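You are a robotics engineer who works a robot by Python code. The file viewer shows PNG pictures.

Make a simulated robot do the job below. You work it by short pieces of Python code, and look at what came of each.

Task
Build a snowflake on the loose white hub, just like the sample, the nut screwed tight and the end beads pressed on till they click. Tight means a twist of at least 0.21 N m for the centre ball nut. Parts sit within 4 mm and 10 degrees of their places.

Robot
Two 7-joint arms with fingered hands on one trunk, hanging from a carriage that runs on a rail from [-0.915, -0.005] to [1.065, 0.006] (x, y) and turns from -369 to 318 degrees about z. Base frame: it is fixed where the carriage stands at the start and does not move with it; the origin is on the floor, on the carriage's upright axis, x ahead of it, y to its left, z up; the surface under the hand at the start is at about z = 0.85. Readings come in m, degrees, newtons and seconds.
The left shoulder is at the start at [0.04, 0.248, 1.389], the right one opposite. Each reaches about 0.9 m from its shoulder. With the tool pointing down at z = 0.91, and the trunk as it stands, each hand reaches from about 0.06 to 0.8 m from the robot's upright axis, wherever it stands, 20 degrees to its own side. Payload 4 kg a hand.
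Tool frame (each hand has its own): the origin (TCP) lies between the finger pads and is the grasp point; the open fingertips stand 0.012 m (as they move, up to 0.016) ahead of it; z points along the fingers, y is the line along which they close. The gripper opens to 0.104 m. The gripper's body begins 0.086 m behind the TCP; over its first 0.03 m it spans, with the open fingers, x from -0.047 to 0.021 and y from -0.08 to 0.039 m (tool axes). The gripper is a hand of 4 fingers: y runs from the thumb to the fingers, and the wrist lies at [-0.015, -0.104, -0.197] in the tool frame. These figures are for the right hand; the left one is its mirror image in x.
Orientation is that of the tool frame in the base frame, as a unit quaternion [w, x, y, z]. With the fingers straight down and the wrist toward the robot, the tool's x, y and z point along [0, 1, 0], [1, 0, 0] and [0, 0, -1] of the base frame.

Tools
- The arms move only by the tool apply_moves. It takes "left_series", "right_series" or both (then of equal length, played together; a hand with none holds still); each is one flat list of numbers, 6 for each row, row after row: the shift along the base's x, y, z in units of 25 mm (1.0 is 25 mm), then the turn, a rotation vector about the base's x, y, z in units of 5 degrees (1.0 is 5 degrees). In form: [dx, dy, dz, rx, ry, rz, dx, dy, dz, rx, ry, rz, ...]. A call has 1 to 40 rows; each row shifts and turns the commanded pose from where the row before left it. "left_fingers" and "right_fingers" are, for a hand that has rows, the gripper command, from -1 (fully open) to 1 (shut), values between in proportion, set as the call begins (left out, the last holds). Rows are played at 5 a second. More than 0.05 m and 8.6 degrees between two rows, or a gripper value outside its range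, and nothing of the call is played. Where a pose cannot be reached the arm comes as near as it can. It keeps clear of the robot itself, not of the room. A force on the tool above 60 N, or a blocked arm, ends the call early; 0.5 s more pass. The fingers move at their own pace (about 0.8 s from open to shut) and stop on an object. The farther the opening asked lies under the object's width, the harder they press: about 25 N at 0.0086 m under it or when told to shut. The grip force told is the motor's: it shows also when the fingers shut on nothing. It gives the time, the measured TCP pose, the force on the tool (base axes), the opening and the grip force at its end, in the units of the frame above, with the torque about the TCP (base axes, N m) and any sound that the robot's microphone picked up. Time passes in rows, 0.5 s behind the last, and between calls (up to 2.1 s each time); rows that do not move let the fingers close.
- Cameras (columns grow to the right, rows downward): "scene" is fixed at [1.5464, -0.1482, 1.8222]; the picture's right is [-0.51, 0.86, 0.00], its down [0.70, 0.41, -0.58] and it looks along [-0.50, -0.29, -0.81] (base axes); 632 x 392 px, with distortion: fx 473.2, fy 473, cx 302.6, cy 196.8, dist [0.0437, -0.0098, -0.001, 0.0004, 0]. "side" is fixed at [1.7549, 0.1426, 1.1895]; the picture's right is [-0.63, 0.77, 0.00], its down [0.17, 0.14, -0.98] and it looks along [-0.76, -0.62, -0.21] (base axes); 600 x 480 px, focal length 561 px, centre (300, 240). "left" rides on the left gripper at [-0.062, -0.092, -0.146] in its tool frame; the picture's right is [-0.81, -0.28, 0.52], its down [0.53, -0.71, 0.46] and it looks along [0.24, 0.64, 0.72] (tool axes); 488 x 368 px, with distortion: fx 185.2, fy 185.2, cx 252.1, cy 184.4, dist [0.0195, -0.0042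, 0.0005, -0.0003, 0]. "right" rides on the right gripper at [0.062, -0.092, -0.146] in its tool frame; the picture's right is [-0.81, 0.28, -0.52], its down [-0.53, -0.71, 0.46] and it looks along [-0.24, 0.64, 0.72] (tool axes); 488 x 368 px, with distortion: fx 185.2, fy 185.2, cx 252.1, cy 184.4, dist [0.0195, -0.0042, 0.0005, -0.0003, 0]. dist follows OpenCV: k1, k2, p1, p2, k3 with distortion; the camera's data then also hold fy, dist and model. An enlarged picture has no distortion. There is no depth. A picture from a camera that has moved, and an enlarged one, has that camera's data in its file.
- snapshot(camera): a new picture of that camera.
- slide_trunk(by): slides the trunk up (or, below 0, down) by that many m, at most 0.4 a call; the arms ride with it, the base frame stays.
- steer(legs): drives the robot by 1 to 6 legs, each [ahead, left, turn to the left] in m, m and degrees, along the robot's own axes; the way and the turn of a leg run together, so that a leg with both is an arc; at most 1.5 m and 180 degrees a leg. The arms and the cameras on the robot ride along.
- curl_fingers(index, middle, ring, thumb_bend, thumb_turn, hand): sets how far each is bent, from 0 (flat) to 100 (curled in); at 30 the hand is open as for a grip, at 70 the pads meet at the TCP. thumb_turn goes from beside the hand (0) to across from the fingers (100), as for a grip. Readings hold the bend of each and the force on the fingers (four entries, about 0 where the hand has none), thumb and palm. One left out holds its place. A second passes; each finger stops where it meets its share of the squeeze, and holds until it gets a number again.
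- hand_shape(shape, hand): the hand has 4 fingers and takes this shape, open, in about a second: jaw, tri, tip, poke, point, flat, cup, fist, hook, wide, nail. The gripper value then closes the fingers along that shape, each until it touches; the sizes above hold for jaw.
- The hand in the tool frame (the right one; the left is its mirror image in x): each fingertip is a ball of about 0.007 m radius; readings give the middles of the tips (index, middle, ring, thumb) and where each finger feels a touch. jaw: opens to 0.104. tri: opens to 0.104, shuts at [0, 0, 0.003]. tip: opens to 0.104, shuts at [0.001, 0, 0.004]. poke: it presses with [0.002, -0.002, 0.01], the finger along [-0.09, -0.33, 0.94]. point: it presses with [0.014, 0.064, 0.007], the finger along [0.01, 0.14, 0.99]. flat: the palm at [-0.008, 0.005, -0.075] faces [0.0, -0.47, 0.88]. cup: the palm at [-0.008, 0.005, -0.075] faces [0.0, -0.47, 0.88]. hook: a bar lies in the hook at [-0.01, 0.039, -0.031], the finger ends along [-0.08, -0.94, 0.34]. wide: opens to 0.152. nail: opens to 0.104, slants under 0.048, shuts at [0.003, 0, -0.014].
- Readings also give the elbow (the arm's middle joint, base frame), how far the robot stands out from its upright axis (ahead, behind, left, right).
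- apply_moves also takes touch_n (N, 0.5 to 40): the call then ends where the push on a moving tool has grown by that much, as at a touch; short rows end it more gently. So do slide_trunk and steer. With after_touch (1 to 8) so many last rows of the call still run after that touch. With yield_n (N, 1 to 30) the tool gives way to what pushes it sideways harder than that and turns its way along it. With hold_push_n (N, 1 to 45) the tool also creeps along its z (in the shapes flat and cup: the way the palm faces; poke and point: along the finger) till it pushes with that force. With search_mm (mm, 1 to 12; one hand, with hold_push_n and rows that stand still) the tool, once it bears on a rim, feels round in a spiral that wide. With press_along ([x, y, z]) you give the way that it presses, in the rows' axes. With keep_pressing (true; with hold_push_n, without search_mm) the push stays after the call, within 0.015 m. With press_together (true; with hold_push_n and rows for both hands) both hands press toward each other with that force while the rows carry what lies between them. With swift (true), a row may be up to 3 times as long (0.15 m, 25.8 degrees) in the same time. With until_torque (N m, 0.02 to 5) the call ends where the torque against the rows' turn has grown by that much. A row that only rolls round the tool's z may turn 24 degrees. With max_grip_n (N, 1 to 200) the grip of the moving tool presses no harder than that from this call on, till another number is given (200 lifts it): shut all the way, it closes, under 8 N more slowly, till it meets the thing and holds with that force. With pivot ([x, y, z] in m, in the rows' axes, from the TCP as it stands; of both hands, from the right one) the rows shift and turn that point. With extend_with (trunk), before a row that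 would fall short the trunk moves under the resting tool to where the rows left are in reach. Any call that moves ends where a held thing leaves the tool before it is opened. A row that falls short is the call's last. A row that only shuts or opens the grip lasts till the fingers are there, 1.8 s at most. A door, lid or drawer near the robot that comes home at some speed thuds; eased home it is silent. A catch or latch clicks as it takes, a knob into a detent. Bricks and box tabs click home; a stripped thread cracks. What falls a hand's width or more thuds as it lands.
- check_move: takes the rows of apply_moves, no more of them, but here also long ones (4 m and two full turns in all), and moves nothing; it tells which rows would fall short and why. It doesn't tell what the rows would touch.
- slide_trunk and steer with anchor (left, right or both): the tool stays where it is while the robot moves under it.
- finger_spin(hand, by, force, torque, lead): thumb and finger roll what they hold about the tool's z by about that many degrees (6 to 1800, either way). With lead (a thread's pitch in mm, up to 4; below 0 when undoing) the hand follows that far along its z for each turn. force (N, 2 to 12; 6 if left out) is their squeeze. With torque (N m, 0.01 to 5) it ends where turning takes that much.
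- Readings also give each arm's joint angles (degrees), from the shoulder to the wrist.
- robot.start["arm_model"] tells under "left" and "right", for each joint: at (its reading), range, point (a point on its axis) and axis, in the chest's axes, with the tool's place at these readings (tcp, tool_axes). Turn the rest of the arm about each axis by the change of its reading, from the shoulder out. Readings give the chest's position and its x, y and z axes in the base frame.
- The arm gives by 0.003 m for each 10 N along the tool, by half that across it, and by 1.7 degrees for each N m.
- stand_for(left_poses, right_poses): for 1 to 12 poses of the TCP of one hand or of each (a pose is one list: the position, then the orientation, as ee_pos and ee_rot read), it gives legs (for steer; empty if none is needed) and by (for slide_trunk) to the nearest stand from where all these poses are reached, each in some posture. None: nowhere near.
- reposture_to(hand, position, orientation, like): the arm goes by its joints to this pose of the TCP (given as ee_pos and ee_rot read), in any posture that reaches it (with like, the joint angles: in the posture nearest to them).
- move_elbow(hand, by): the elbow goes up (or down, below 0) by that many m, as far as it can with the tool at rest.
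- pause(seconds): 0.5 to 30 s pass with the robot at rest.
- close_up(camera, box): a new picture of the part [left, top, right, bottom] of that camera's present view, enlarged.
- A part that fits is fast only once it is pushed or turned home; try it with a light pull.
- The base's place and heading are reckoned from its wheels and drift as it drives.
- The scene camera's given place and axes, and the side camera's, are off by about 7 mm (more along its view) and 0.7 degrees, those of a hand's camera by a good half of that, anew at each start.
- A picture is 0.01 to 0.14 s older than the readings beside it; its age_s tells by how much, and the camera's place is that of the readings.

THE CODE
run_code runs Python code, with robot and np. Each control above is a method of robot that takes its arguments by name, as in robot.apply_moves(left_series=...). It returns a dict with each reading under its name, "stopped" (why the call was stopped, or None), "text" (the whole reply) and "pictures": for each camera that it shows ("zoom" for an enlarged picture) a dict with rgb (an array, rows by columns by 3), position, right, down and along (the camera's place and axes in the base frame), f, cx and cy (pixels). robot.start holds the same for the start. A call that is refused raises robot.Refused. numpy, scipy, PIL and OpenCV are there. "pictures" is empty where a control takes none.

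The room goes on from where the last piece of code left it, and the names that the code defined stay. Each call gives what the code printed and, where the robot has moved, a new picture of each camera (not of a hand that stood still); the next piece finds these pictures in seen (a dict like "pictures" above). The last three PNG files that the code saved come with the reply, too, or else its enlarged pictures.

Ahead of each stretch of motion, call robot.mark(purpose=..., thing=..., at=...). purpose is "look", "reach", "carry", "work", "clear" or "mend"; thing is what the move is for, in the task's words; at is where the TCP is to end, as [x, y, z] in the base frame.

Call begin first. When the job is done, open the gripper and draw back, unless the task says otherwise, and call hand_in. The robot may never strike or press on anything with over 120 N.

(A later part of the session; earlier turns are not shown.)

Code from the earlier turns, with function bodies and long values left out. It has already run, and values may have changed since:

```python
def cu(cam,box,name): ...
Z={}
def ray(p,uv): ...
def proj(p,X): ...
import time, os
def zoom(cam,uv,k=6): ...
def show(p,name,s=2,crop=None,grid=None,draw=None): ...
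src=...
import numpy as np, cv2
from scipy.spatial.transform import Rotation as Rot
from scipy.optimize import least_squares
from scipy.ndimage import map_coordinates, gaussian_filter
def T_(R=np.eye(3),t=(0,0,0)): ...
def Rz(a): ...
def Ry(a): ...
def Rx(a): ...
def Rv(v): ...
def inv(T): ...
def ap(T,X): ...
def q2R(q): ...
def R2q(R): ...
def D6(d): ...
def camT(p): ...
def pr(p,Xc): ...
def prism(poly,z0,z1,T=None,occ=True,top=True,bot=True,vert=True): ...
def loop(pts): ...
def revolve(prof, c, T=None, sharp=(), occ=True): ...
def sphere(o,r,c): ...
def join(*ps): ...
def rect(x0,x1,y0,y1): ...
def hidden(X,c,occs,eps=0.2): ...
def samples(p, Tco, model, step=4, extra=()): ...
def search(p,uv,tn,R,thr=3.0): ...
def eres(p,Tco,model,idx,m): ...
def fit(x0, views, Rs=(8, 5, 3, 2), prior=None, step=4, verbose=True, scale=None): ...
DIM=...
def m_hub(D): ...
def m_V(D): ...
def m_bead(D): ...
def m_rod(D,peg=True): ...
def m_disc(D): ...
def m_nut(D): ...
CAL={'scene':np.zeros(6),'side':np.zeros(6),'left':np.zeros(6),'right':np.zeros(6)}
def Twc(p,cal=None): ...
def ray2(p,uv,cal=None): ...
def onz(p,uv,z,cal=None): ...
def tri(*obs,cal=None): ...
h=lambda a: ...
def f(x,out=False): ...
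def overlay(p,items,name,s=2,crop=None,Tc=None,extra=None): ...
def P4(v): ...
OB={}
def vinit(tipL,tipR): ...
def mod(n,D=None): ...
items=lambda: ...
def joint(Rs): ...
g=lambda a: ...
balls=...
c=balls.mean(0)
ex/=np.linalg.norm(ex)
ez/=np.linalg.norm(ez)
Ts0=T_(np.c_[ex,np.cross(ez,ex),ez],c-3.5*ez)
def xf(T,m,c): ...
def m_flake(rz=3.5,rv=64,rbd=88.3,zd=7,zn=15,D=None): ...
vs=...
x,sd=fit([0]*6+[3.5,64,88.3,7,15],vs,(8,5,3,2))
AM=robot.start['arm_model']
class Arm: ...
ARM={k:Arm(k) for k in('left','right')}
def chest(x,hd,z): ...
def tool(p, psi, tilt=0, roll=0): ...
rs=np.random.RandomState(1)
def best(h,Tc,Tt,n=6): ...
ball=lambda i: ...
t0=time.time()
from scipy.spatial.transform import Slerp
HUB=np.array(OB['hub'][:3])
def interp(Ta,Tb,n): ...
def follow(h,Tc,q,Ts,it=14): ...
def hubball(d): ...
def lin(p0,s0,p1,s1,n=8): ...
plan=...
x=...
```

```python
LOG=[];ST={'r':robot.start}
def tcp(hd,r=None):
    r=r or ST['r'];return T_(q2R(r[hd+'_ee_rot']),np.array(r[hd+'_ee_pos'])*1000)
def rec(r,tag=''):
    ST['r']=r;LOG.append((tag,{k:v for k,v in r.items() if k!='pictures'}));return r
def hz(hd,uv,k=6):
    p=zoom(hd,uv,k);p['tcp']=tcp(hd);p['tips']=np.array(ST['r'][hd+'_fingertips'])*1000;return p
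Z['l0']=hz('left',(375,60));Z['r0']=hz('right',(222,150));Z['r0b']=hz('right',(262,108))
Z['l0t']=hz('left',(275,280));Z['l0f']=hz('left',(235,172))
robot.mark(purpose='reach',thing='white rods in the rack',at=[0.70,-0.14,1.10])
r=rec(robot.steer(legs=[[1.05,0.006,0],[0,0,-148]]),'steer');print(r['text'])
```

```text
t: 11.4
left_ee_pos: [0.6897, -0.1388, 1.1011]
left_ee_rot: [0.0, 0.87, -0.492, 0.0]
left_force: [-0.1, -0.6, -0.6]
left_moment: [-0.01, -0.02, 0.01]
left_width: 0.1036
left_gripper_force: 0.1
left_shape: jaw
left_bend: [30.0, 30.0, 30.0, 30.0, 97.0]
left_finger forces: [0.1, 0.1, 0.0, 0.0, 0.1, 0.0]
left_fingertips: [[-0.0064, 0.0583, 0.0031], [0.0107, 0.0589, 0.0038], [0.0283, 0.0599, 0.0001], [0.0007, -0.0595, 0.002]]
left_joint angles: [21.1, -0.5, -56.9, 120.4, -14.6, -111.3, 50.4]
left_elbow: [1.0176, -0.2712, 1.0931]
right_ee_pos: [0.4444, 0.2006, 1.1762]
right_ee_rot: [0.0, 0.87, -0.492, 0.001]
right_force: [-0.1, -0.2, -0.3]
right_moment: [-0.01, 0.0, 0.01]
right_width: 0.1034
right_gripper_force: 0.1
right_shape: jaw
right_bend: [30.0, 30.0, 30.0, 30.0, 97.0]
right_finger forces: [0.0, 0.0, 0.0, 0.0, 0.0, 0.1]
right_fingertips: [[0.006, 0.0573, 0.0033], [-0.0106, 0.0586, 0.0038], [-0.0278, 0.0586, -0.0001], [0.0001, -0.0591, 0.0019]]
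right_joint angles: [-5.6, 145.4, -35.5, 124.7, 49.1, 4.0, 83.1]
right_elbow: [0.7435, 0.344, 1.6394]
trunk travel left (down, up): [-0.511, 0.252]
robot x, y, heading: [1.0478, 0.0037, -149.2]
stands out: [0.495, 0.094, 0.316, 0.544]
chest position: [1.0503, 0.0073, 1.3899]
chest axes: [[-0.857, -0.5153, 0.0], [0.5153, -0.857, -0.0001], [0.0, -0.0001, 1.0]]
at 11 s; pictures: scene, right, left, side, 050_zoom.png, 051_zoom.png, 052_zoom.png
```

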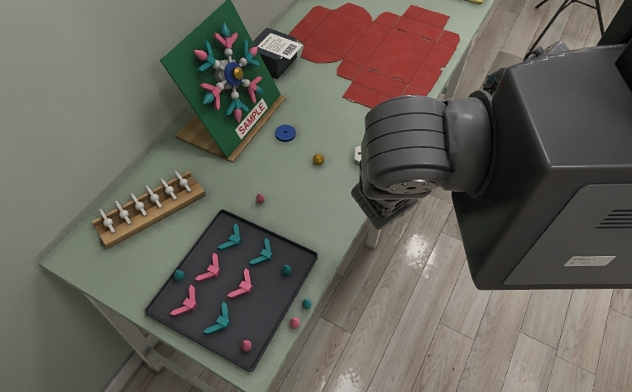

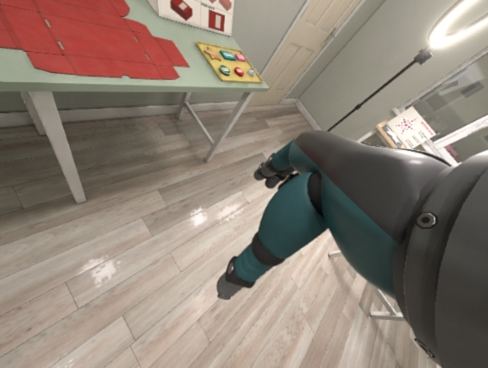

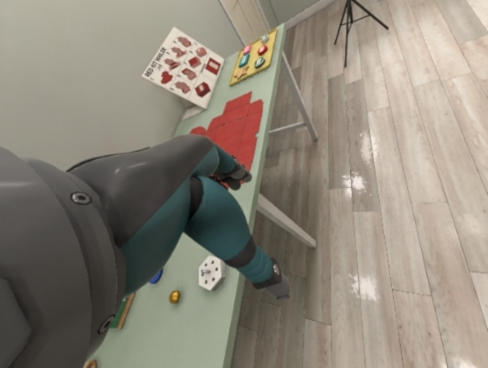

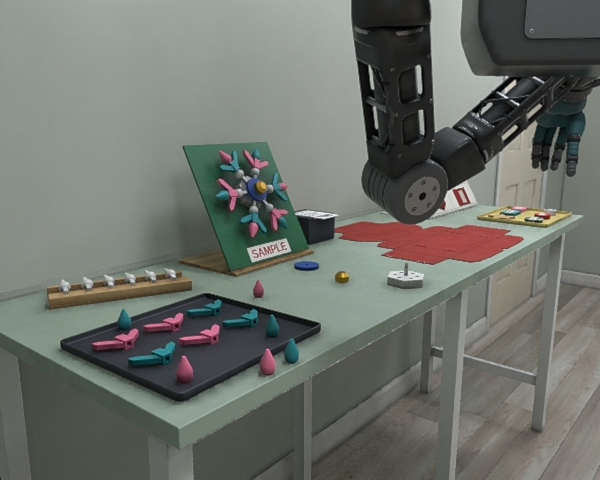

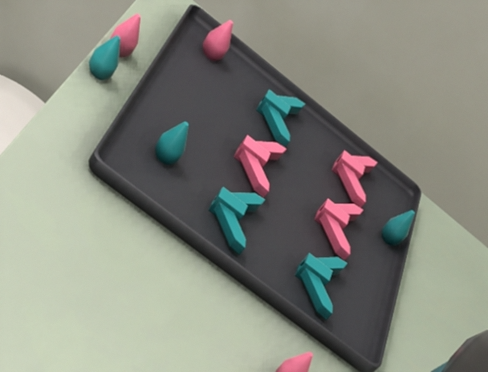

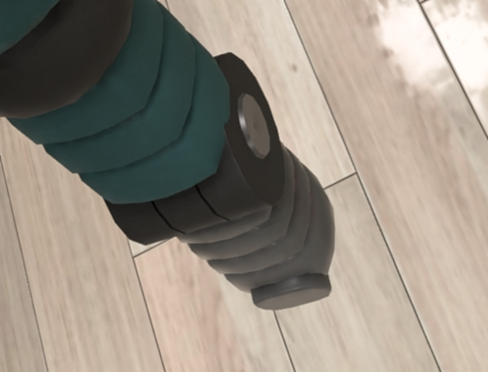

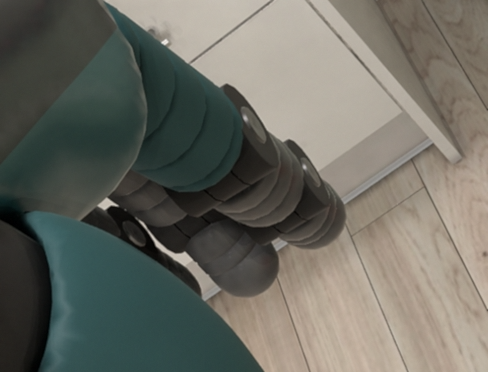

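```python
WB={'x':np.zeros(6),'s':1.0}
PIV=np.array([950,-550,870.])
def TWB(x=None):
    x=WB['x'] if x is None else x
    return T_(t=PIV)@D6(x)@T_(t=-PIV)
def b2w(T,x=None,s=None):
    s=WB['s'] if s is None else s
    T=T.copy();T[:3,3]=PIV+(T[:3,3]-PIV)*s;return TWB(x)@T
def w2b(T):
    T=inv(TWB())@T;T[:3,3]=PIV+(T[:3,3]-PIV)/WB['s'];return T
def Twc(p,cal=None):
    if 'Twc' in p: return p['Twc']
    c=(CAL if cal is None else cal)[p['cam']]
    if p['cam'] in('scene','side'): return camT(p)@D6(c)
    return b2w(camT(p))@D6(c)
def coarse(p,Tco,model,R=50,keep=None):
    idx,uv,tn,X=samples(p,Tco,model,3)
    if keep is not None: k=keep(uv,X);uv=uv[k];tn=tn[k]
    if len(uv)<8: return np.zeros(2),0
    f=gaussian_filter(p['rgb'].astype(np.float32),(1.2,1.2,0));gy,gx=np.gradient(f,axis=(0,1))
    gx=np.pad(gx,((R,R),(R,R),(0,0)));gy=np.pad(gy,((R,R),(R,R),(0,0)));S=np.zeros((2*R+1,2*R+1))
    for (u,v),t in zip(np.round(uv).astype(int),tn):
        a=gx[v:v+2*R+1,u:u+2*R+1];b=gy[v:v+2*R+1,u:u+2*R+1]
        gn=np.linalg.norm(-t[1]*a+t[0]*b,axis=2);gt=np.linalg.norm(t[0]*a+t[1]*b,axis=2)
        S+=np.sqrt(np.clip(gn-gt,0,25))
    j=np.unravel_index(S.argmax(),S.shape);return np.array([j[1]-R,j[0]-R],float),S.max()/len(uv)
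def curcam(cam):
    p=dict(robot.snapshot(camera=cam)['pictures'][cam]);p['cam']=cam;return p
def projW(p,X):
    T=Twc(p);q=dict(p);q.update(position=T[:3,3],right=T[:3,0],down=T[:3,1],along=T[:3,2]);return proj(q,np.asarray(X,float))
def zoomW(cam,X,k=6,base=None):
    base=base or curcam(cam);uv=projW(base,X)[0];p=zoom(cam,uv,k)
    if cam in('left','right'): p['tcp']=tcp(cam);p['tips']=np.array(ST['r'][cam+'_fingertips'])*1000
    return p
Z['l1']=hz('left',(192,285));Z['l1b']=hz('left',(150,290))
for k,ns in [('l1',['hub','nut']),('l1b',['disc']),('l0',['hub','nut']),('r0',['hub','nut']),('r0b',['VT2','VT1','VP1'])]:
    for n in ns: print(k,n,coarse(Z[k],inv(Twc(Z[k]))@P4(OB[n]),mod(n),70))
overlay(Z['l1'],items(),'a.png');overlay(Z['l0'],items(),'b.png');overlay(Z['r0'],items(),'c.png');
```

```text
l1 hub (array([20., 12.]), np.float64(3.9139668565988086))
l1 nut (array([16., 13.]), np.float64(3.535194872652851))
l1b disc (array([12., 13.]), np.float64(2.431268965863955))
l0 hub (array([-17.,   1.]), np.float64(4.487586589798847))
l0 nut (array([-17.,  -1.]), np.float64(3.7386051344278908))
r0 hub (array([-12., -17.]), np.float64(4.4104720553959345))
r0 nut (array([ -9., -12.]), np.float64(3.845276766478694))
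r0b VT2 (array([ 22., -63.]), np.float64(3.7646987111778234))
r0b VT1 (array([-22.,  36.]), np.float64(3.6116943662759153))
r0b VP1 (array([ 0., -9.]), np.float64(3.852376557238757))
at 11 s; pictures: a.png, b.png, c.png
```

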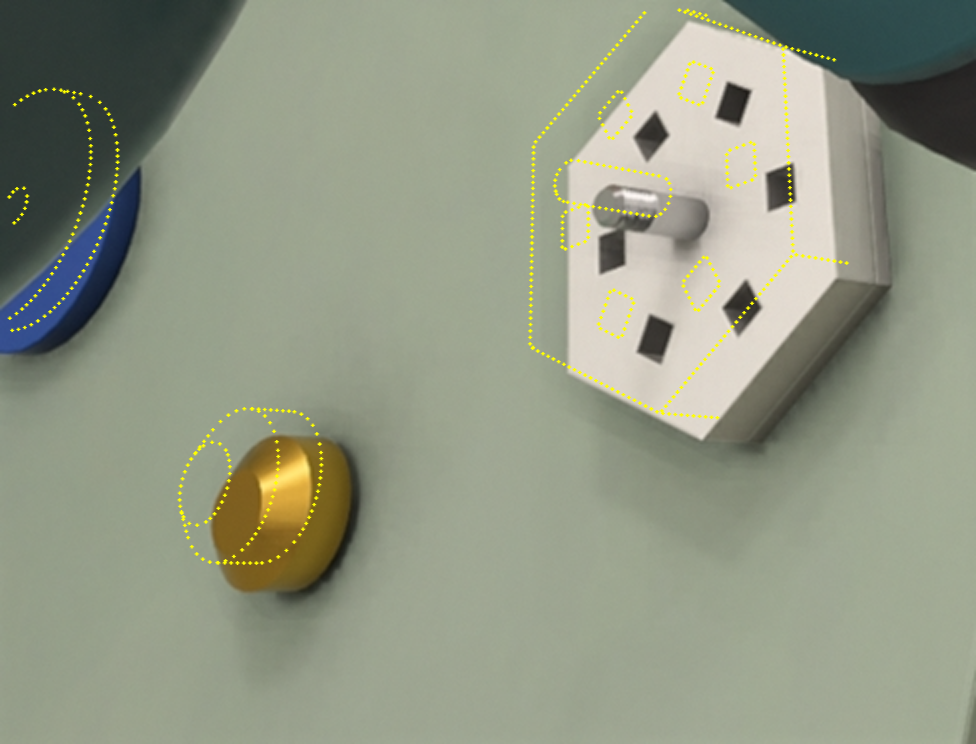

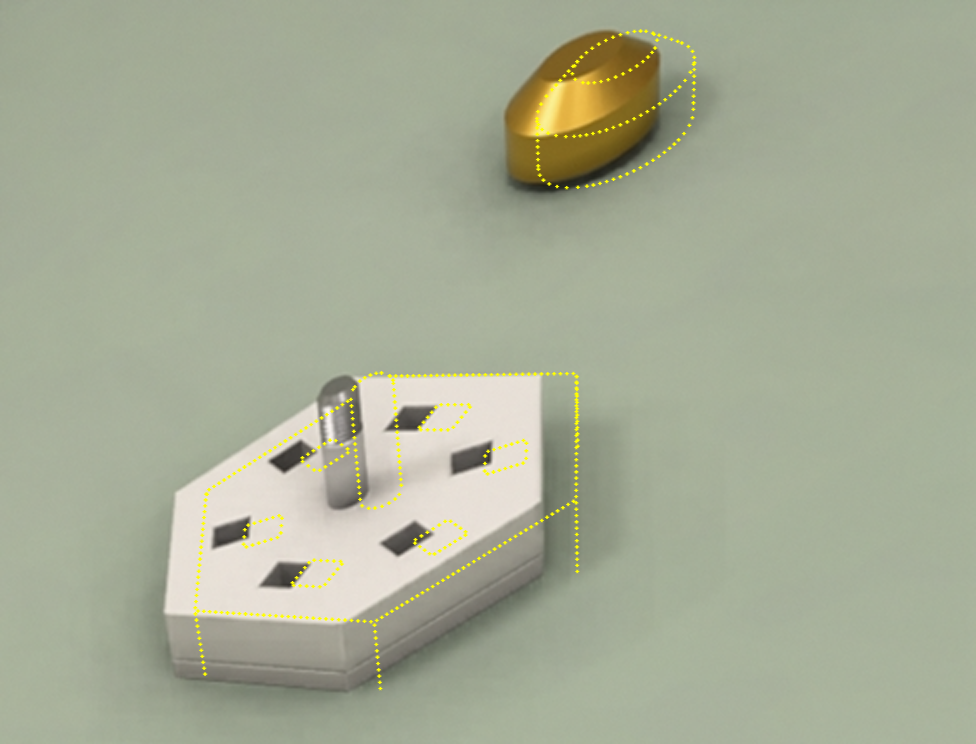

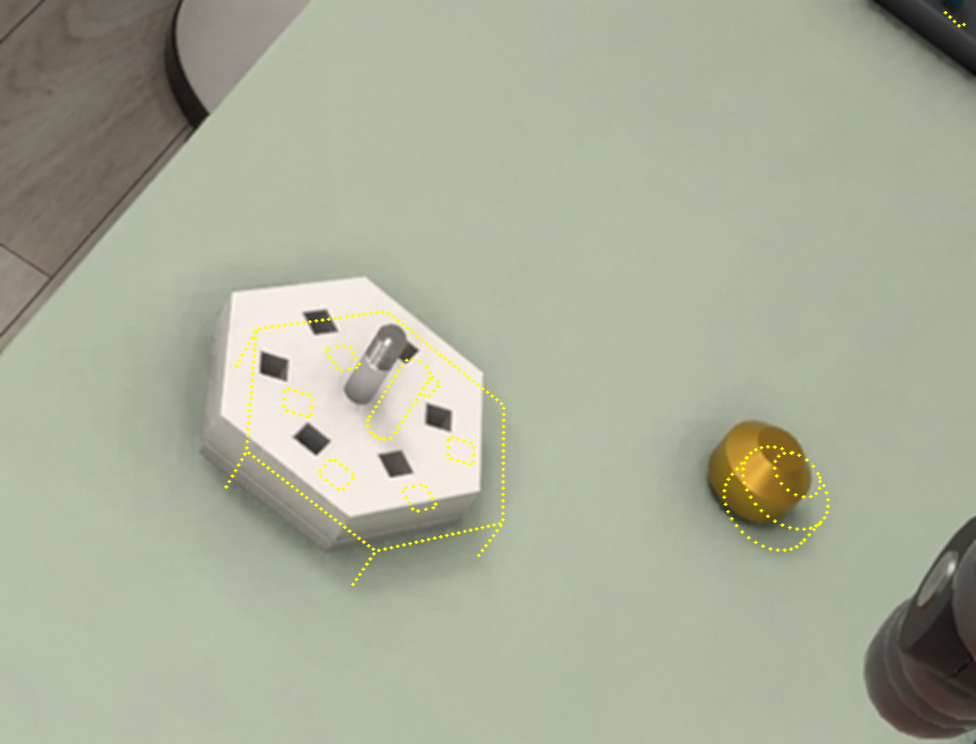

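```python
def station(pics,objs,R=60,verbose=True,keep=None,Rs=(6,4,2,2),T0=None):
    # camera pose in my map from known objects; pics share one camera pose
    T0=Twc(pics[0]) if T0 is None else T0;obs=[];pairs=[]
    for p in pics:
        H,W=p['rgb'].shape[:2]
        for n in objs:
            To=objT(n);Xc=ap(inv(T0)@To,CEN[n[0]]);uv=pr(p,Xc)
            if Xc[2]>0 and 10<uv[0]<W-10 and 10<uv[1]<H-10:
                pairs.append((p,n))
                if R:
                    d,sc=coarse(p,inv(T0)@To,mod(n),R);obs.append((p,ap(To,CEN[n[0]]),uv+d,sc))
                    if verbose: print(n,d,round(sc,2),end='; ')
    x=np.zeros(6);sg=np.array([8,8,8,.8,.8,.8])
    if R: x=least_squares(lambda x:np.r_[np.concatenate([(pr(p,ap(inv(T0@D6(x)),X))-uv)/1.0 for p,X,uv,sc in obs]),x/sg],x,loss='soft_l1').x
    vs=[]
    for p,n in pairs:
        v=dict(p=p,T=lambda x,n=n:inv(T0@D6(x))@objT(n),m=lambda x,n=n:mod(n))
        if n[0]=='R': v['keep']=lambda uv,X:(X[:,2]>-3.2)
        vs.append(v)
    x,sd=fit(x,vs,Rs,lambda x:x/sg,verbose=verbose)
    return dict(T=T0@D6(x),H=LASTH[0],rep=camT(pics[0]),cam=pics[0]['cam'],sd=sd,x=x,pics=pics)
CEN={'h':(0,0,0),'V':(18,0,0),'R':(31,0,0),'b':(0,0,14),'n':(0,0,10),'d':(0,0,4)}
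def objT(n): return OB[n] if np.shape(OB[n])==(4,4) else P4(OB[n])
LASTH=[None]
src=src.replace("    if verbose: print('fit n,med:',st)","    LASTH[0]=H\n    if verbose: print('fit n,med:',st)");exec(src)
STN=[]
s=station([Z['l1']],['hub','nut']);print(s['x'],s['sd']);STN.append(s)
CMD={k:tcp(k) for k in('left','right')}
def rows_from(Ts,T0):
    out=[]
    for T in Ts:
        out+=list((T[:3,3]-T0[:3,3])/25)+list(np.degrees(Rot.from_matrix(T[:3,:3]@T0[:3,:3].T).as_rotvec())/5);T0=T
    return [float(v) for v in out]
def path(T0,wps,v=40,w=8,blend=25,nmin=2,ease=True,n=None):
    # flowing path through waypoints (corners rounded), rows of at most v mm and w deg
    Ts=[T0]
    for a,b in zip([T0]+list(wps[:-1]),wps):
        L=np.linalg.norm(b[:3,3]-a[:3,3]);A=np.degrees(Rot.from_matrix(b[:3,:3]@a[:3,:3].T).magnitude())
        Ts+=interp(a,b,max(int(np.ceil(max(L,A*v/w))),1))
    P=np.array([T[:3,3] for T in Ts]);Q=Rot.from_matrix([T[:3,:3] for T in Ts]).as_quat()
    for i in range(1,len(Q)):
        if Q[i]@Q[i-1]<0:Q[i]*=-1
    X=np.c_[P,Q];N=len(X);Y=X.copy()
    if len(wps)>1 and blend:
        for i in range(N):
            k=min(i,N-1-i,int(blend));Y[i]=X[i-k:i+k+1].mean(0)
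    R=Rot.from_quat(Y[:,3:]);ds=np.maximum(np.linalg.norm(np.diff(Y[:,:3],axis=0),axis=1)/v,np.degrees((R[1:]*R[:-1].inv()).magnitude())/w)+1e-9
    S=np.r_[0,np.cumsum(ds)];n=n or max(nmin,int(np.ceil(S[-1]+(1.3 if ease else 0))))
    sp=np.ones(n)
    if ease and n>=3:
        sp[0]=sp[-1]=0.5 if n<6 else 0.55
        if n>=6: sp[-1]=0.35;sp[-2]=0.8
    u=np.cumsum(sp)/sp.sum()*S[-1];u[-1]=S[-1];sl=Slerp(S,R)
    return [T_(sl(t).as_matrix(),[np.interp(t,S,Y[:,k]) for k in range(3)]) for t in u]
def perr(Ta,Tb): return np.r_[Ta[:3,3]-Tb[:3,3],np.degrees(Rot.from_matrix(Ta[:3,:3]@Tb[:3,:3].T).as_rotvec())]
def brief(r,hs):
    for hd in hs:
        print(hd,'W',b2w(tcp(hd,r))[:3,3].round(1),'meas-cmd',perr(tcp(hd,r),CMD[hd]).round(2),'F',r[hd+'_force'],'M',r[hd+'_moment'],'w',r[hd+'_width'],'g',r[hd+'_gripper_force'],'ff',r[hd+'_finger forces'],'elb',r[hd+'_elbow'],'q',r[hd+'_joint angles'])
    ex=[l for l in r['text'].split('\n') if not l.startswith(('left_','right_','t:','trunk travel','robot x','stands out','chest'))]
    print('t',r['t'],'chest',r['chest position'],'stopped',r['stopped'],ex)
def play(tag='',check=False,**kw):
    # left=/right=: lists of poses (base frame)
    hs=[k for k in('left','right') if k in kw];a={};n=max(len(kw[k]) for k in hs);end={}
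    for k in hs:
        Ts=list(kw.pop(k));Ts+=[Ts[-1]]*(n-len(Ts));a[k+'_series']=rows_from(Ts,CMD[k]);end[k]=Ts[-1]
    if check: print(n,'rows:',robot.check_move(**a)['text']);return
    r=rec(robot.apply_moves(**a,**kw),tag)
    for k in hs: CMD[k]=end[k]
    brief(r,hs)
    if r['stopped'] or 'hold_push_n' in kw or 'yield_n' in kw:
        for k in hs: CMD[k]=tcp(k)
    return r
def fing(w): return float(np.clip(1-2*w/104,-1,1))
r=rec(robot.slide_trunk(by=-0.095),'trunk')
for k in CMD: CMD[k][2,3]-=95
brief(r,['left','right'])
r=rec(robot.hand_shape(shape='tip',hand='left'),'shape');print(r['left_fingertips'],r['left_bend'],r['left_width'])
tgt=tool([1072,-768,960],-203.4)
Ts=path(CMD['left'],[tgt]);play(left=Ts,check=True)
```

```text
hub [20. 12.] 3.91; nut [16. 13.] 3.54; fit n,med: [(280, 0.12), (77, 0.22)]
[-9.6864 -1.8366  6.2064 -0.0635  0.1604  0.3124] [1.5607 1.57   1.6812 0.1901 0.2126 0.0999]
left W [ 689.7 -140.3 1007.7] meas-cmd [ 0.  -1.5  1.6  0.   0.   0. ] F [0.4, 0.3, -0.2] M [0.01, -0.03, 0.0] w 0.1036 g 0.0 ff [0.0, 0.0, 0.0, 0.0, 0.1, 0.0] elb [1.0166, -0.2713, 0.999] q [21.1, -0.6, -56.8, 120.5, -14.6, -111.4, 50.3]
right W [ 443.2  200.4 1082.3] meas-cmd [-1.2  -0.2   1.1   0.16  0.04  0.16] F [0.5, -0.6, -0.5] M [-0.02, 0.0, -0.01] w 0.1034 g 0.1 ff [0.1, 0.1, 0.0, 0.0, 0.1, 0.0] elb [0.743, 0.3426, 1.5508] q [-5.5, 145.5, -35.5, 124.8, 48.0, 4.1, 84.4]
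t 13.1 chest [1.0505, 0.0058, 1.2936] stopped None []
[[0.0003, 0.0579, 0.0024], [0.0086, -0.0024, -0.0459], [0.0252, -0.0068, -0.0518], [0.0007, -0.0595, 0.002]] [31.0, 92.0, 93.0, 30.0, 97.0] 0.0975
20 rows: every row is in reach
left fingertips at the last pose, as now bent (base frame): [[1.018, -0.745, 0.958], [1.071, -0.777, 1.006], [1.069, -0.794, 1.012], [1.126, -0.792, 0.958]]
at 14 s; pictures: scene, right, left, side
```

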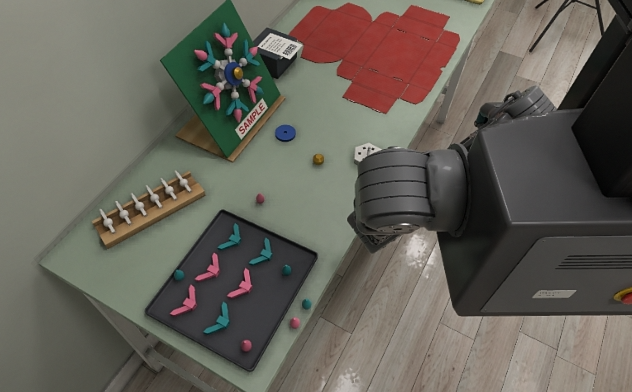

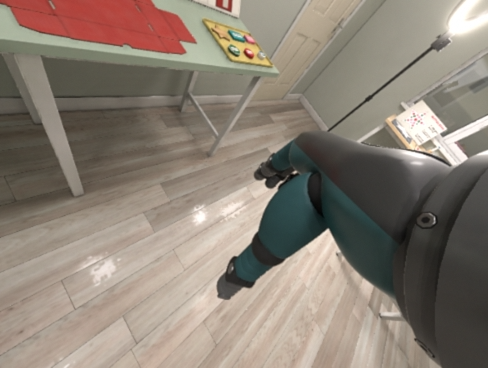

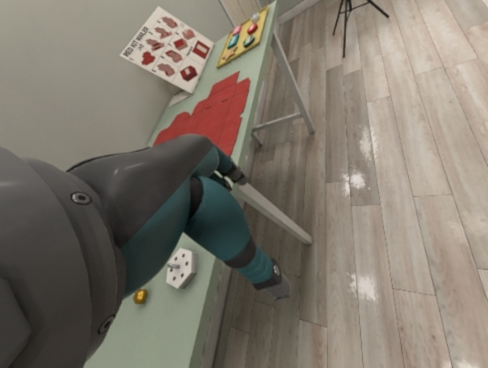

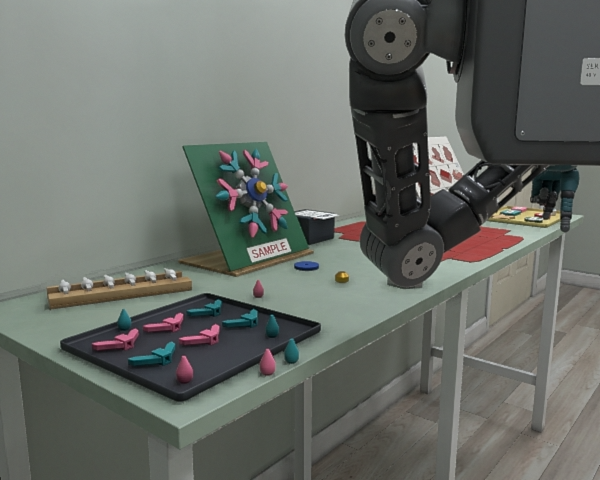

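```python
Z['l2']=hz('left',(165,280))
s=station([Z['l2']],['hub','nut']);print(s['x'],s['sd']);STN.append(s)
robot.mark(purpose='reach',thing='first white rod in the rack',at=[0.88,-0.45,0.985])
mid=tool([880,-452,985],-176)
r=play('mid',left=path(CMD['left'],[mid]),left_fingers=fing(27));print(r['left_fingertips'],r['left_bend'])
```

```text
hub [16. 20.] 3.47; nut [11. 22.] 3.53; fit n,med: [(306, 0.13), (92, 0.3)]
[-8.6532 -3.6121  6.5626 -0.1002  0.173   0.3139] [0.8391 0.9766 1.468  0.1398 0.1612 0.0741]
left W [ 880.5 -454.   987.4] meas-cmd [ 0.5  -2.    2.4  -0.17  0.16  0.05] F [-0.1, -1.0, 0.9] M [0.0, 0.0, 0.02] w 0.0254 g 0.1 ff [0.0, 0.1, 0.1, 0.0, 0.1, 0.0] elb [1.3266, -0.4162, 1.1036] q [-25.3, 50.7, 16.4, 137.6, 54.7, -69.1, 1.1]
t 19.1 chest [1.0507, 0.0057, 1.2937] stopped None ["left joints allow a turn about the tool's z of: [200.0, -30.0]"]
[[-0.0001, 0.0214, 0.0041], [0.0087, -0.0037, -0.0476], [0.0247, -0.0065, -0.0549], [0.0005, -0.0215, 0.0032]] [59.0, 93.0, 95.0, 60.0, 100.0]
at 19 s; pictures: scene, left, side, 061_zoom.png
```

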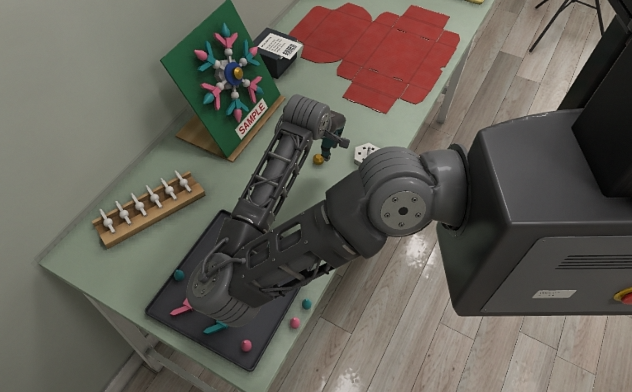

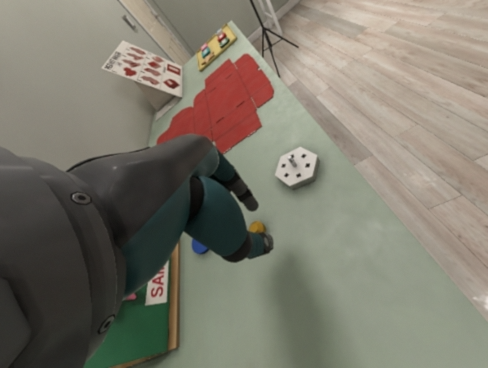

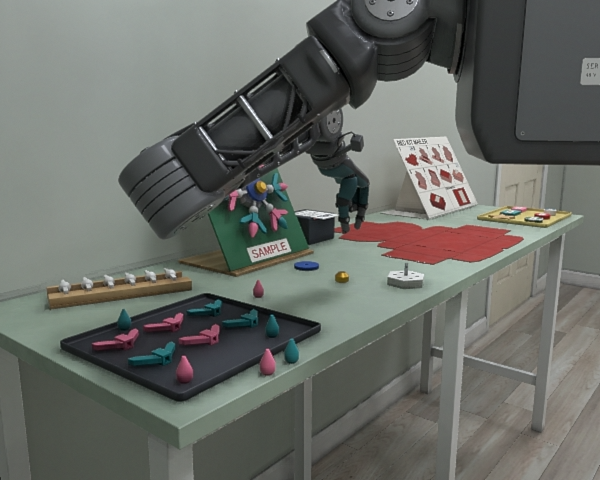

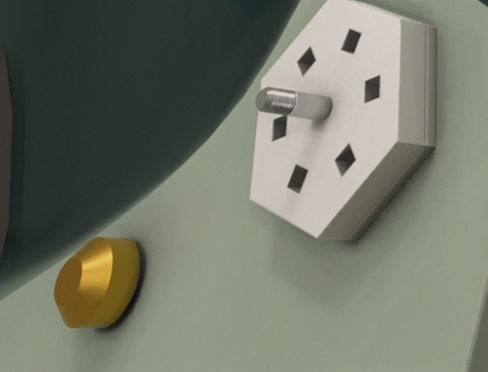

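```python
Z['l3']=hz('left',(297,168));Z['l3b']=hz('left',(195,250));Z['l3t']=hz('left',(252,222))
s=station([Z['l3']],['hub']);print(s['x'],s['sd']);STN.append(s)
Z['dF']=zoom('side',(350,200));Z['sF']=zoom('scene',(328,140))
def tipdraw(p,Tc=None,Tt=None):
    # fingertip balls into a picture
    if Tc is None: Tct=inv(camT(p)@D6(CAL[p['cam']]))@p['tcp']; tips=p['tips']
    else: Tct=inv(Tc)@Tt; tips=np.array(ST['r']['left_fingertips'])*1000
    c=inv(Tct)[:3,3];return [('l',pr(p,ap(Tct,sphere(t,7,c)[0])),(0,255,255)) for t in tips[[0,3]]]
show(Z['l3t'],'a.png',2,draw=tipdraw(Z['l3t']));show(Z['dF'],'b.png',2,draw=tipdraw(Z['dF'],Twc(Z['dF']),tcp('left')));show(Z['sF'],'c.png',2,draw=tipdraw(Z['sF'],Twc(Z['sF']),tcp('left')));
for s in STN: print(perr(s['T'],s['rep']))
```

```text
hub [31. -9.] 3.95; fit n,med: [(371, 0.1)]
[-9.6266  1.4488  2.7289 -0.0624  0.1397  0.3501] [1.3056 1.2459 0.6522 0.2116 0.2131 0.1475]
[ -2.5118 -11.2945   1.3571   0.0198  -0.2365  -0.2665]
[ -4.4246 -10.4661   1.37     0.0373  -0.269   -0.2544]
[-2.708  -9.4407  2.3994 -0.1289 -0.2213 -0.2835]
at 19 s; pictures: a.png, b.png, c.png
```

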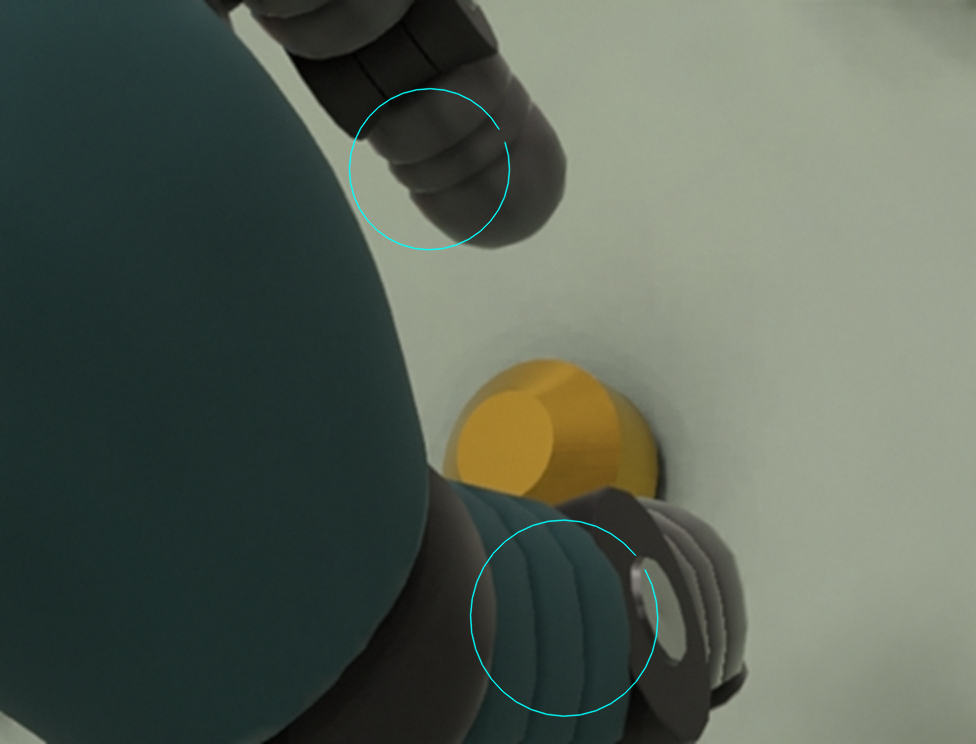

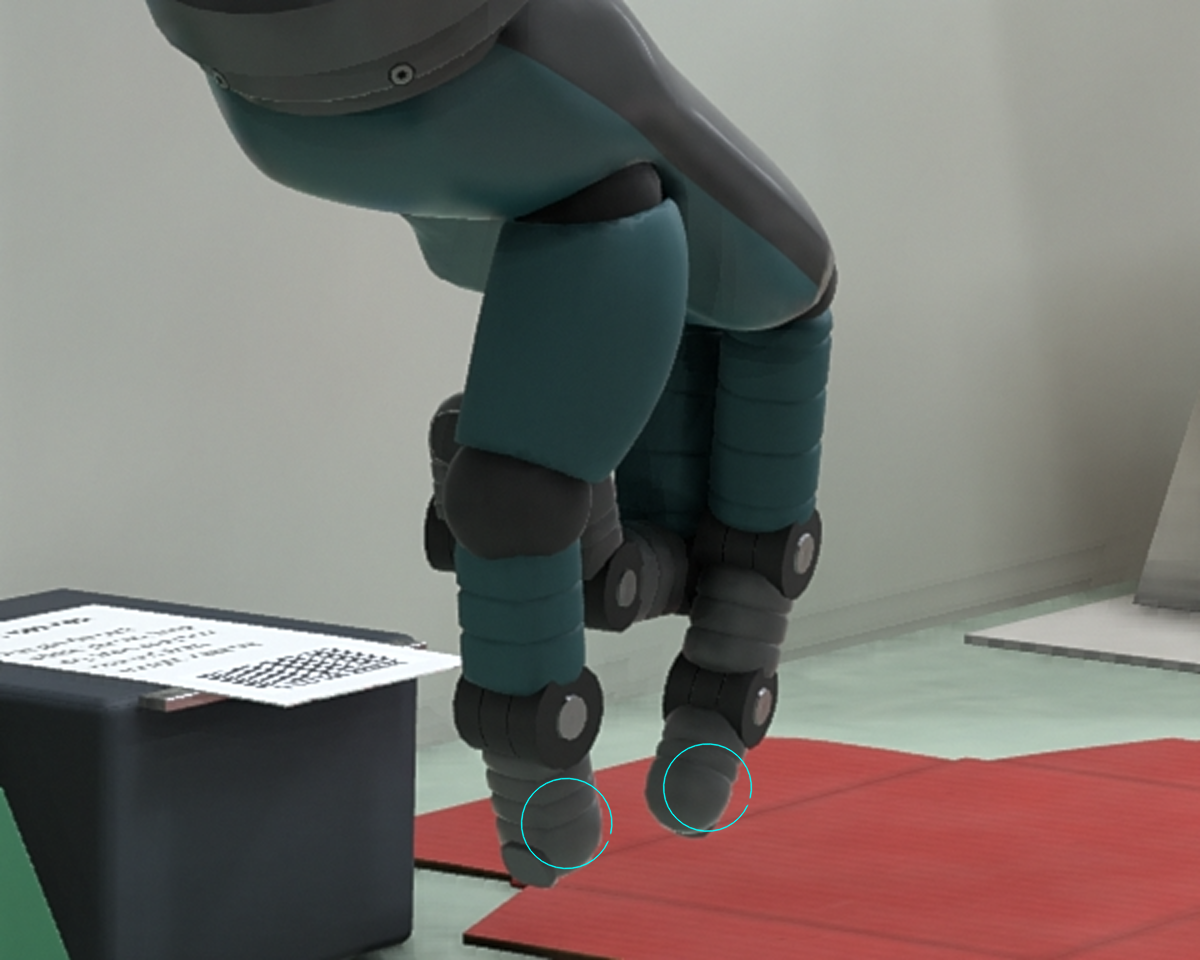

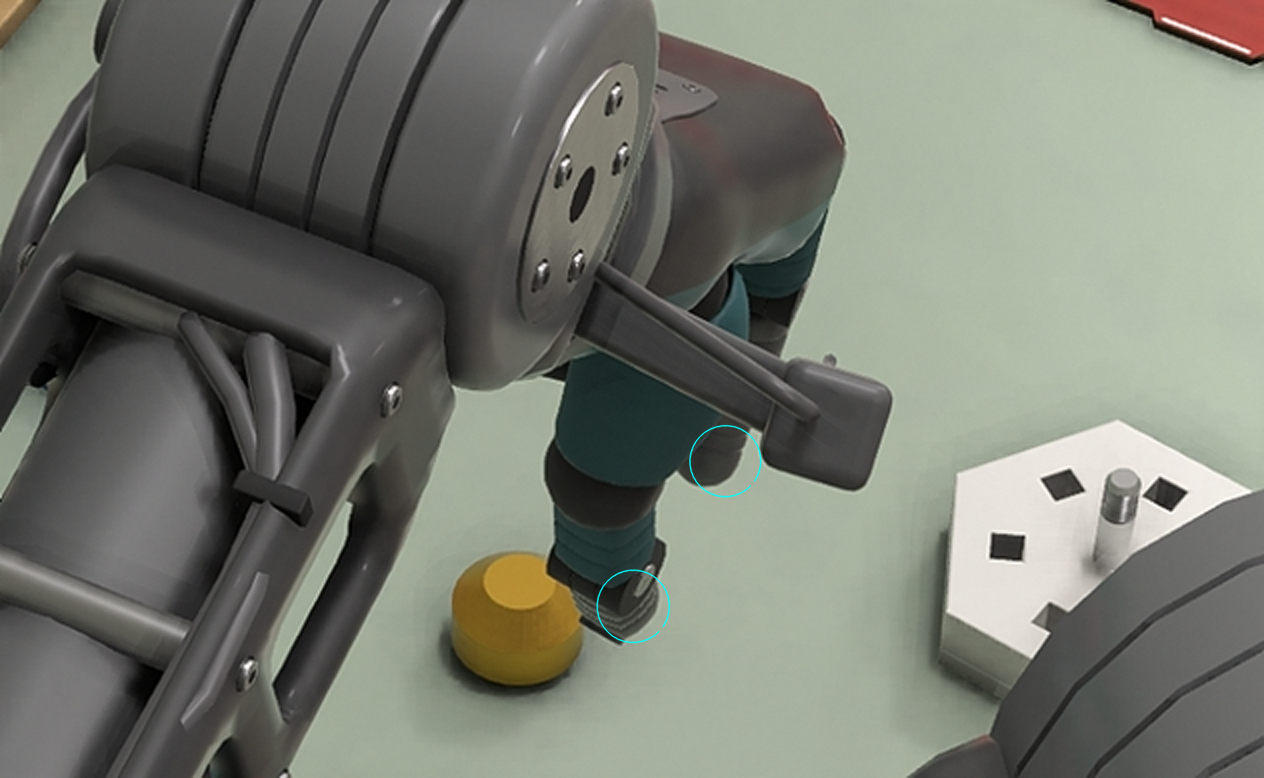

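```python
def tipfit(p,uv,r,adir,span=100,Rs=(4,3,2)):
    # circle fit on the distal arc of a fingertip; adir: picture direction of the finger's end (deg)
    x=np.array([uv[0],uv[1],r],float);a=np.radians(adir+np.linspace(-span,span,41));n=np.c_[np.cos(a),np.sin(a)];tn=np.c_[-n[:,1],n[:,0]]
    for R in Rs:
        m,ok,g=search(p,x[:2]+x[2]*n,tn,R)
        s=least_squares(lambda y:np.r_[(np.linalg.norm(m[ok]-y[:2],axis=1)-y[2])/0.4,(y[2]-r)/1.5],x,loss='cauchy');x=s.x
    return x,np.median(abs(s.fun))*0.4
t1=tipfit(Z['l3t'],h((492,175)),36.5,60,90);t2=tipfit(Z['dF'],h((688,795)),20.5,125,80);t3=tipfit(Z['sF'],h((709,455)),15.5,90,80);print(t1,t2,t3)
X,e=tri((Z['dF'],t2[0][:2]+.5),(Z['sF'],t3[0][:2]+.5));print(X,e,ap(tcp('left'),Z['l3t']['tips'][0]))
print('radius',t2[0][2]/Z['dF']['f']*ap(inv(Twc(Z['dF'])),X)[2],t3[0][2]/Z['sF']['f']*ap(inv(Twc(Z['sF'])),X)[2])
STN[0]['tcp']=Z['l1']['tcp'];STN[1]['tcp']=Z['l2']['tcp'];STN[2]['tcp']=Z['l3']['tcp']
STN[2]['tipW']=[(Z['l3t']['tips'][0],X)]
TIPC=[('left',Z['l3t'],Z['l3t']['tips'][0],t1[0][:2])]
for s in STN: print(perr(inv(s['tcp'])@s['rep'],inv(STN[0]['tcp'])@STN[0]['rep']))
MOUNT={'left':inv(STN[0]['tcp'])@STN[0]['rep'],'right':inv(Z['r0']['tcp'])@camT(Z['r0'])}
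def d6inv(T): return np.r_[T[:3,3],np.degrees(Rot.from_matrix(T[:3,:3]).as_rotvec())]
def calib(verbose=True,sp=0.7,sr=0.15):
    eps=sorted({s.get('ep',0) for s in STN});ne=len(eps);o=13+3+3*ne
    Ls=[np.linalg.cholesky(s['H']+1e-9*np.eye(6)).T for s in STN]
    def wb(x,ep):
        k=16+3*eps.index(ep);return np.array([x[k],x[k+1],x[13],x[14],x[15],x[k+2]])
    def f(x):
        cal={'left':x[:6],'right':x[6:12]};r=[x[:12]/np.array([4,4,4,.4,.4,.4]*2),[x[12]/0.5,x[13]/10,x[14]/0.1,x[15]/0.1],x[16:o]/np.array([30,30,2]*ne)]
        for i,s in enumerate(STN):
            e=x[o+6*i:o+6*i+6];Tt=b2w(s['tcp'],wb(x,s.get('ep',0)),1+x[12]/100)@D6(e)
            r+=[Ls[i]@d6inv(inv(s['T'])@Tt@MOUNT[s['cam']]@D6(cal[s['cam']])),e/np.array([sp]*3+[sr]*3)]
            for t,X in s.get('tipW',[]): r.append((ap(Tt,t)-X)/0.4)
        for hd,p,t,uv in TIPC: r.append((pr(p,ap(inv(MOUNT[hd]@D6(cal[hd])),t))-uv)/1.5)
        return np.concatenate(r)
    s=least_squares(f,np.zeros(o+6*len(STN)),loss='soft_l1',f_scale=2);x=s.x;sd=np.sqrt(np.diag(np.linalg.inv(s.jac.T@s.jac)))
    CAL['left']=x[:6];CAL['right']=x[6:12];WB['s']=1+x[12]/100;WB['x']=wb(x,eps[-1])
    if verbose:
        print('L',x[:6].round(2),sd[:6].round(2),'\nR',x[6:12].round(2),sd[6:12].round(2),'\nWB',WB,sd[12:o].round(2),'cost',round(s.cost,1));print(x[o:].reshape(-1,6).round(2)[-8:])
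calib()
```

```text
(array([244.0265,  85.1425,  38.4475]), np.float64(0.15998983039895265)) (array([346.3857, 394.3627,  23.9631]), np.float64(0.21155176133320452)) (array([352.5812, 225.9327,  16.8469]), np.float64(0.06950421330444811))
[ 857.7106 -459.73    982.17  ] [ 0.0352  0.1512 -0.5956 -0.3396 -0.3266  0.396 ] [ 859.1353 -455.4237  983.3624]
radius 7.7390237342412895 6.711196792377317
[0. 0. 0. 0. 0. 0.]
[ 1.4364 -0.9713  0.6     0.061   0.0315  0.1469]
[-1.2742  1.3313  3.2611  0.0709  0.166   0.0113]
L [-3.49  0.04  2.56  0.01  0.12  0.61] [0.59 0.58 0.66 0.14 0.15 0.16] 
R [ 0.  0. -0.  0.  0.  0.] [4.  4.  4.  0.4 0.4 0.4] 
WB {'x': array([-1.1999, -4.3573, -0.4681,  0.0368,  0.0214,  0.253 ]), 's': np.float64(0.9974200464196875)} [0.25 0.84 0.09 0.09 0.99 1.06 0.16] cost 4.6
[[ 0.18  0.09 -0.3  -0.04 -0.01 -0.02]
 [ 0.05  0.13 -0.08  0.02 -0.05  0.11]
 [-0.31 -0.09  0.4   0.05  0.08 -0.02]]
at 19 s; pictures: none, as the robot has not moved
```

```python
r=robot.snapshot(camera='left');print(r.keys());print(r['text'][:600]);print({k:v for k,v in r['pictures']['left'].items() if k!='rgb'})
print({k:v for k,v in Z['l3'].items() if k in('position','right','down','along','age_s')})
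print({k:v for k,v in ST['r']['pictures']['left'].items() if k in('position','right','down','along','age_s')})
print({k:v for k,v in seen['left'].items() if k in('position','right','down','along','age_s')})
print(inv(tcp('left'))@camT(ST['r']['pictures']['left']));print(inv(tcp('left',robot.start))@camT(robot.start['pictures']['left']));print(MOUNT)
for tag,l in LOG:
    Tc=T_(np.array(l['chest axes']).T,np.array(l['chest position'])*1000);print(tag,perr(Tc@ARM['left'].fk(l['left_joint angles']),tcp('left',l)))
```

```text
dict_keys(['stopped', 'text', 'taken', 'pictures'])
taken
{'position': array([ 0.9665, -0.3837,  1.1311]), 'right': array([ 0.2158,  0.8251, -0.5222]), 'down': array([ 0.7477, -0.4836, -0.4551]), 'along': array([-0.628 , -0.2922, -0.7212]), 'f': 185.2, 'cx': 252.1, 'cy': 184.4, 'fy': 185.2, 'dist': array([ 0.0195, -0.0042,  0.0005, -0.0003,  0.    ]), 'model': 'radial', 'age_s': 0.028}
{'position': array([ 0.9665, -0.3837,  1.1311]), 'right': array([ 0.2158,  0.8251, -0.5222]), 'down': array([ 0.7477, -0.4836, -0.4551]), 'along': array([-0.628 , -0.2922, -0.7212]), 'age_s': 0.028}
Traceback (most recent call last):
  File "code23", line 4, in <module>
    print({k:v for k,v in ST['r']['pictures']['left'].items() if k in('position','right','down','along','age_s')})
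                          ~~~~~~~~~~~~~~~~~~~^^^^^^^^
KeyError: 'left'
at 19 s; pictures: none, as the robot has not moved
```

```python
MOUNT={k:inv(tcp(k,robot.start))@camT(robot.start['pictures'][k]) for k in('left','right')};print(MOUNT['left'],MOUNT['right'])
ptcp=lambda p:camT(p)@inv(MOUNT[p['cam']])
for k in('l0','l1','l2','l3'): print(k,perr(ptcp(Z[k]),Z[k]['tcp']))
print(perr(ptcp(Z['l3']),CMD['left']))
for tag,l in LOG:
    Tc=T_(np.array(l['chest axes']).T,np.array(l['chest position'])*1000);print(tag,perr(Tc@ARM['left'].fk(l['left_joint angles']),tcp('left',l)))
for s in STN: s['tcp']=ptcp(s['pics'][0])
calib()
```

```text
[[  -0.8107    0.5332    0.2419  -62.9   ]
 [  -0.2758   -0.7122    0.6456  -91.7   ]
 [   0.5165    0.4566    0.7244 -145.8   ]
 [   0.        0.        0.        1.    ]] [[  -0.8115   -0.5315   -0.2427   60.9   ]
 [   0.2749   -0.7139    0.644   -92.5   ]
 [  -0.5156    0.4559    0.7255 -146.7   ]
 [   0.        0.        0.        1.    ]]
l0 [ 0.  0.  0.  0.  0. -0.]
l1 [ 0.3139 -0.6522  1.706  -0.0498  0.0223  0.0779]
l2 [ 1.8044 -1.248   1.0429 -0.0452 -0.0463 -0.069 ]
l3 [-1.2422  0.058  -1.4819 -0.1948 -0.0397  0.0672]
[-0.7422 -1.942   0.9181 -0.3624  0.1165  0.1172]
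steer [-0.0134  0.4882  1.219  -0.0387  0.0401 -0.0158]
trunk [ 0.2875  0.3259 -0.5135  0.0357  0.0811  0.0118]
shape [ 1.0823 -0.9807 -1.2345 -0.0636 -0.1645 -0.1721]
mid [-0.058  -0.1433 -1.5523 -0.0145 -0.0165  0.1085]
L [-5.53  0.08  1.72  0.14  0.28  0.55] [0.58 0.57 0.67 0.14 0.15 0.16] 
R [ 0.  0. -0. -0. -0. -0.] [4.  4.  4.  0.4 0.4 0.4] 
WB {'x': array([ 0.3424, -4.2796, -0.1907, -0.0149, -0.0068,  0.3906]), 's': np.float64(1.0016475403676288)} [0.25 0.84 0.09 0.09 1.02 1.03 0.17] cost 5.5
[[ 0.57 -0.22  0.15  0.05 -0.02  0.03]
 [-0.78  0.54  0.21  0.01 -0.05  0.07]
 [ 0.01 -0.34 -0.37 -0.03  0.06 -0.01]]
at 19 s; pictures: none, as the robot has not moved
```

```python
for k,sx in(('left',-62),('right',62)): MOUNT[k][:3,3]=[sx,-92,-146]
OFFS={'left':[],'right':[]}
def addoff(hd,T): OFFS[hd].append(perr(T,CMD[hd]))
def est(hd):
    o=np.mean(OFFS[hd],0) if OFFS[hd] else np.zeros(6)
    return T_(Rv(o[3:])@CMD[hd][:3,:3],CMD[hd][:3,3]+o[:3])
def recentre(hd):
    o=np.mean(OFFS[hd],0);CMD[hd]=est(hd);OFFS[hd]=[e-o for e in OFFS[hd]]
OFFS['left']=[np.array(v,float) for v in[(0,0,0,0,0,0),(0.3,-0.65,1.7,-.05,.02,.08),(0,-1.5,1.6,0,0,0),(1.8,-2.75,2.6,-.05,-.05,-.07),(0.5,-2,2.4,-.17,.16,.05),(-0.74,-1.9,0.9,-.36,.12,.12)]]
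for s,k in zip(STN,('l1','l2','l3')):
    a,b=ptcp(Z[k]),Z[k]['tcp'];s['tcp']=interp(a,b,2)[0]
recentre('left');calib(sp=0.55,sr=0.1)
_play=play
def play(tag='',check=False,**kw):
    hs=[k for k in('left','right') if k in kw];soft='hold_push_n' in kw or 'yield_n' in kw
    r=_play(tag,check,**kw)
    if r is not None:
        for k in hs:
            if r['stopped'] or soft: OFFS[k]=[np.zeros(6)]
            else: addoff(k,tcp(k))
    return r
G5=tool(ball(5)+[0,0,45],-203.4)
robot.mark(purpose='reach',thing='first white rod in the rack',at=list(G5[:3,3]/1000))
r=play('hover5',left=path(CMD['left'],[w2b(tool(ball(5)+[-30,50,100],-200)),w2b(G5)]),left_fingers=fing(24));print(r['left_fingertips'],r['left_bend'])
```

```text
L [-4.45 -0.77  1.85  0.06  0.17  0.57] [0.53 0.52 0.64 0.12 0.13 0.13] 
R [-0. -0. -0.  0.  0.  0.] [4.  4.  4.  0.4 0.4 0.4] 
WB {'x': array([-0.1464, -4.7734, -0.2998,  0.0081,  0.0142,  0.3158]), 's': np.float64(0.9998158314695146)} [0.21 0.71 0.09 0.09 0.83 0.87 0.14] cost 4.1
[[ 0.34 -0.11 -0.07  0.01 -0.   -0.01]
 [-0.32  0.27  0.09  0.01 -0.04  0.06]
 [-0.08 -0.12 -0.02 -0.    0.04 -0.01]]
left W [1071.4 -766.6  916.8] meas-cmd [-1.12  1.59 -1.58 -0.12  0.21 -0.11] F [-0.7, -0.3, -0.1] M [-0.04, 0.0, 0.02] w 0.0224 g 0.0 ff [0.1, 0.0, 0.1, 0.0, 0.0, 0.0] elb [1.278, -0.4914, 1.1594] q [-5.0, 64.2, 15.7, 59.1, 100.1, -85.6, -92.6]
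t 21.7 chest [1.0501, 0.0057, 1.2941] stopped None ["left joints allow a turn about the tool's z of: [80.0, -250.0]"]
[[-0.0013, 0.0193, 0.0042], [0.0087, -0.0037, -0.0476], [0.0247, -0.0065, -0.0549], [-0.0003, -0.0202, 0.0029]] [60.0, 93.0, 95.0, 61.0, 100.0]
at 22 s; pictures: scene, left, side
```

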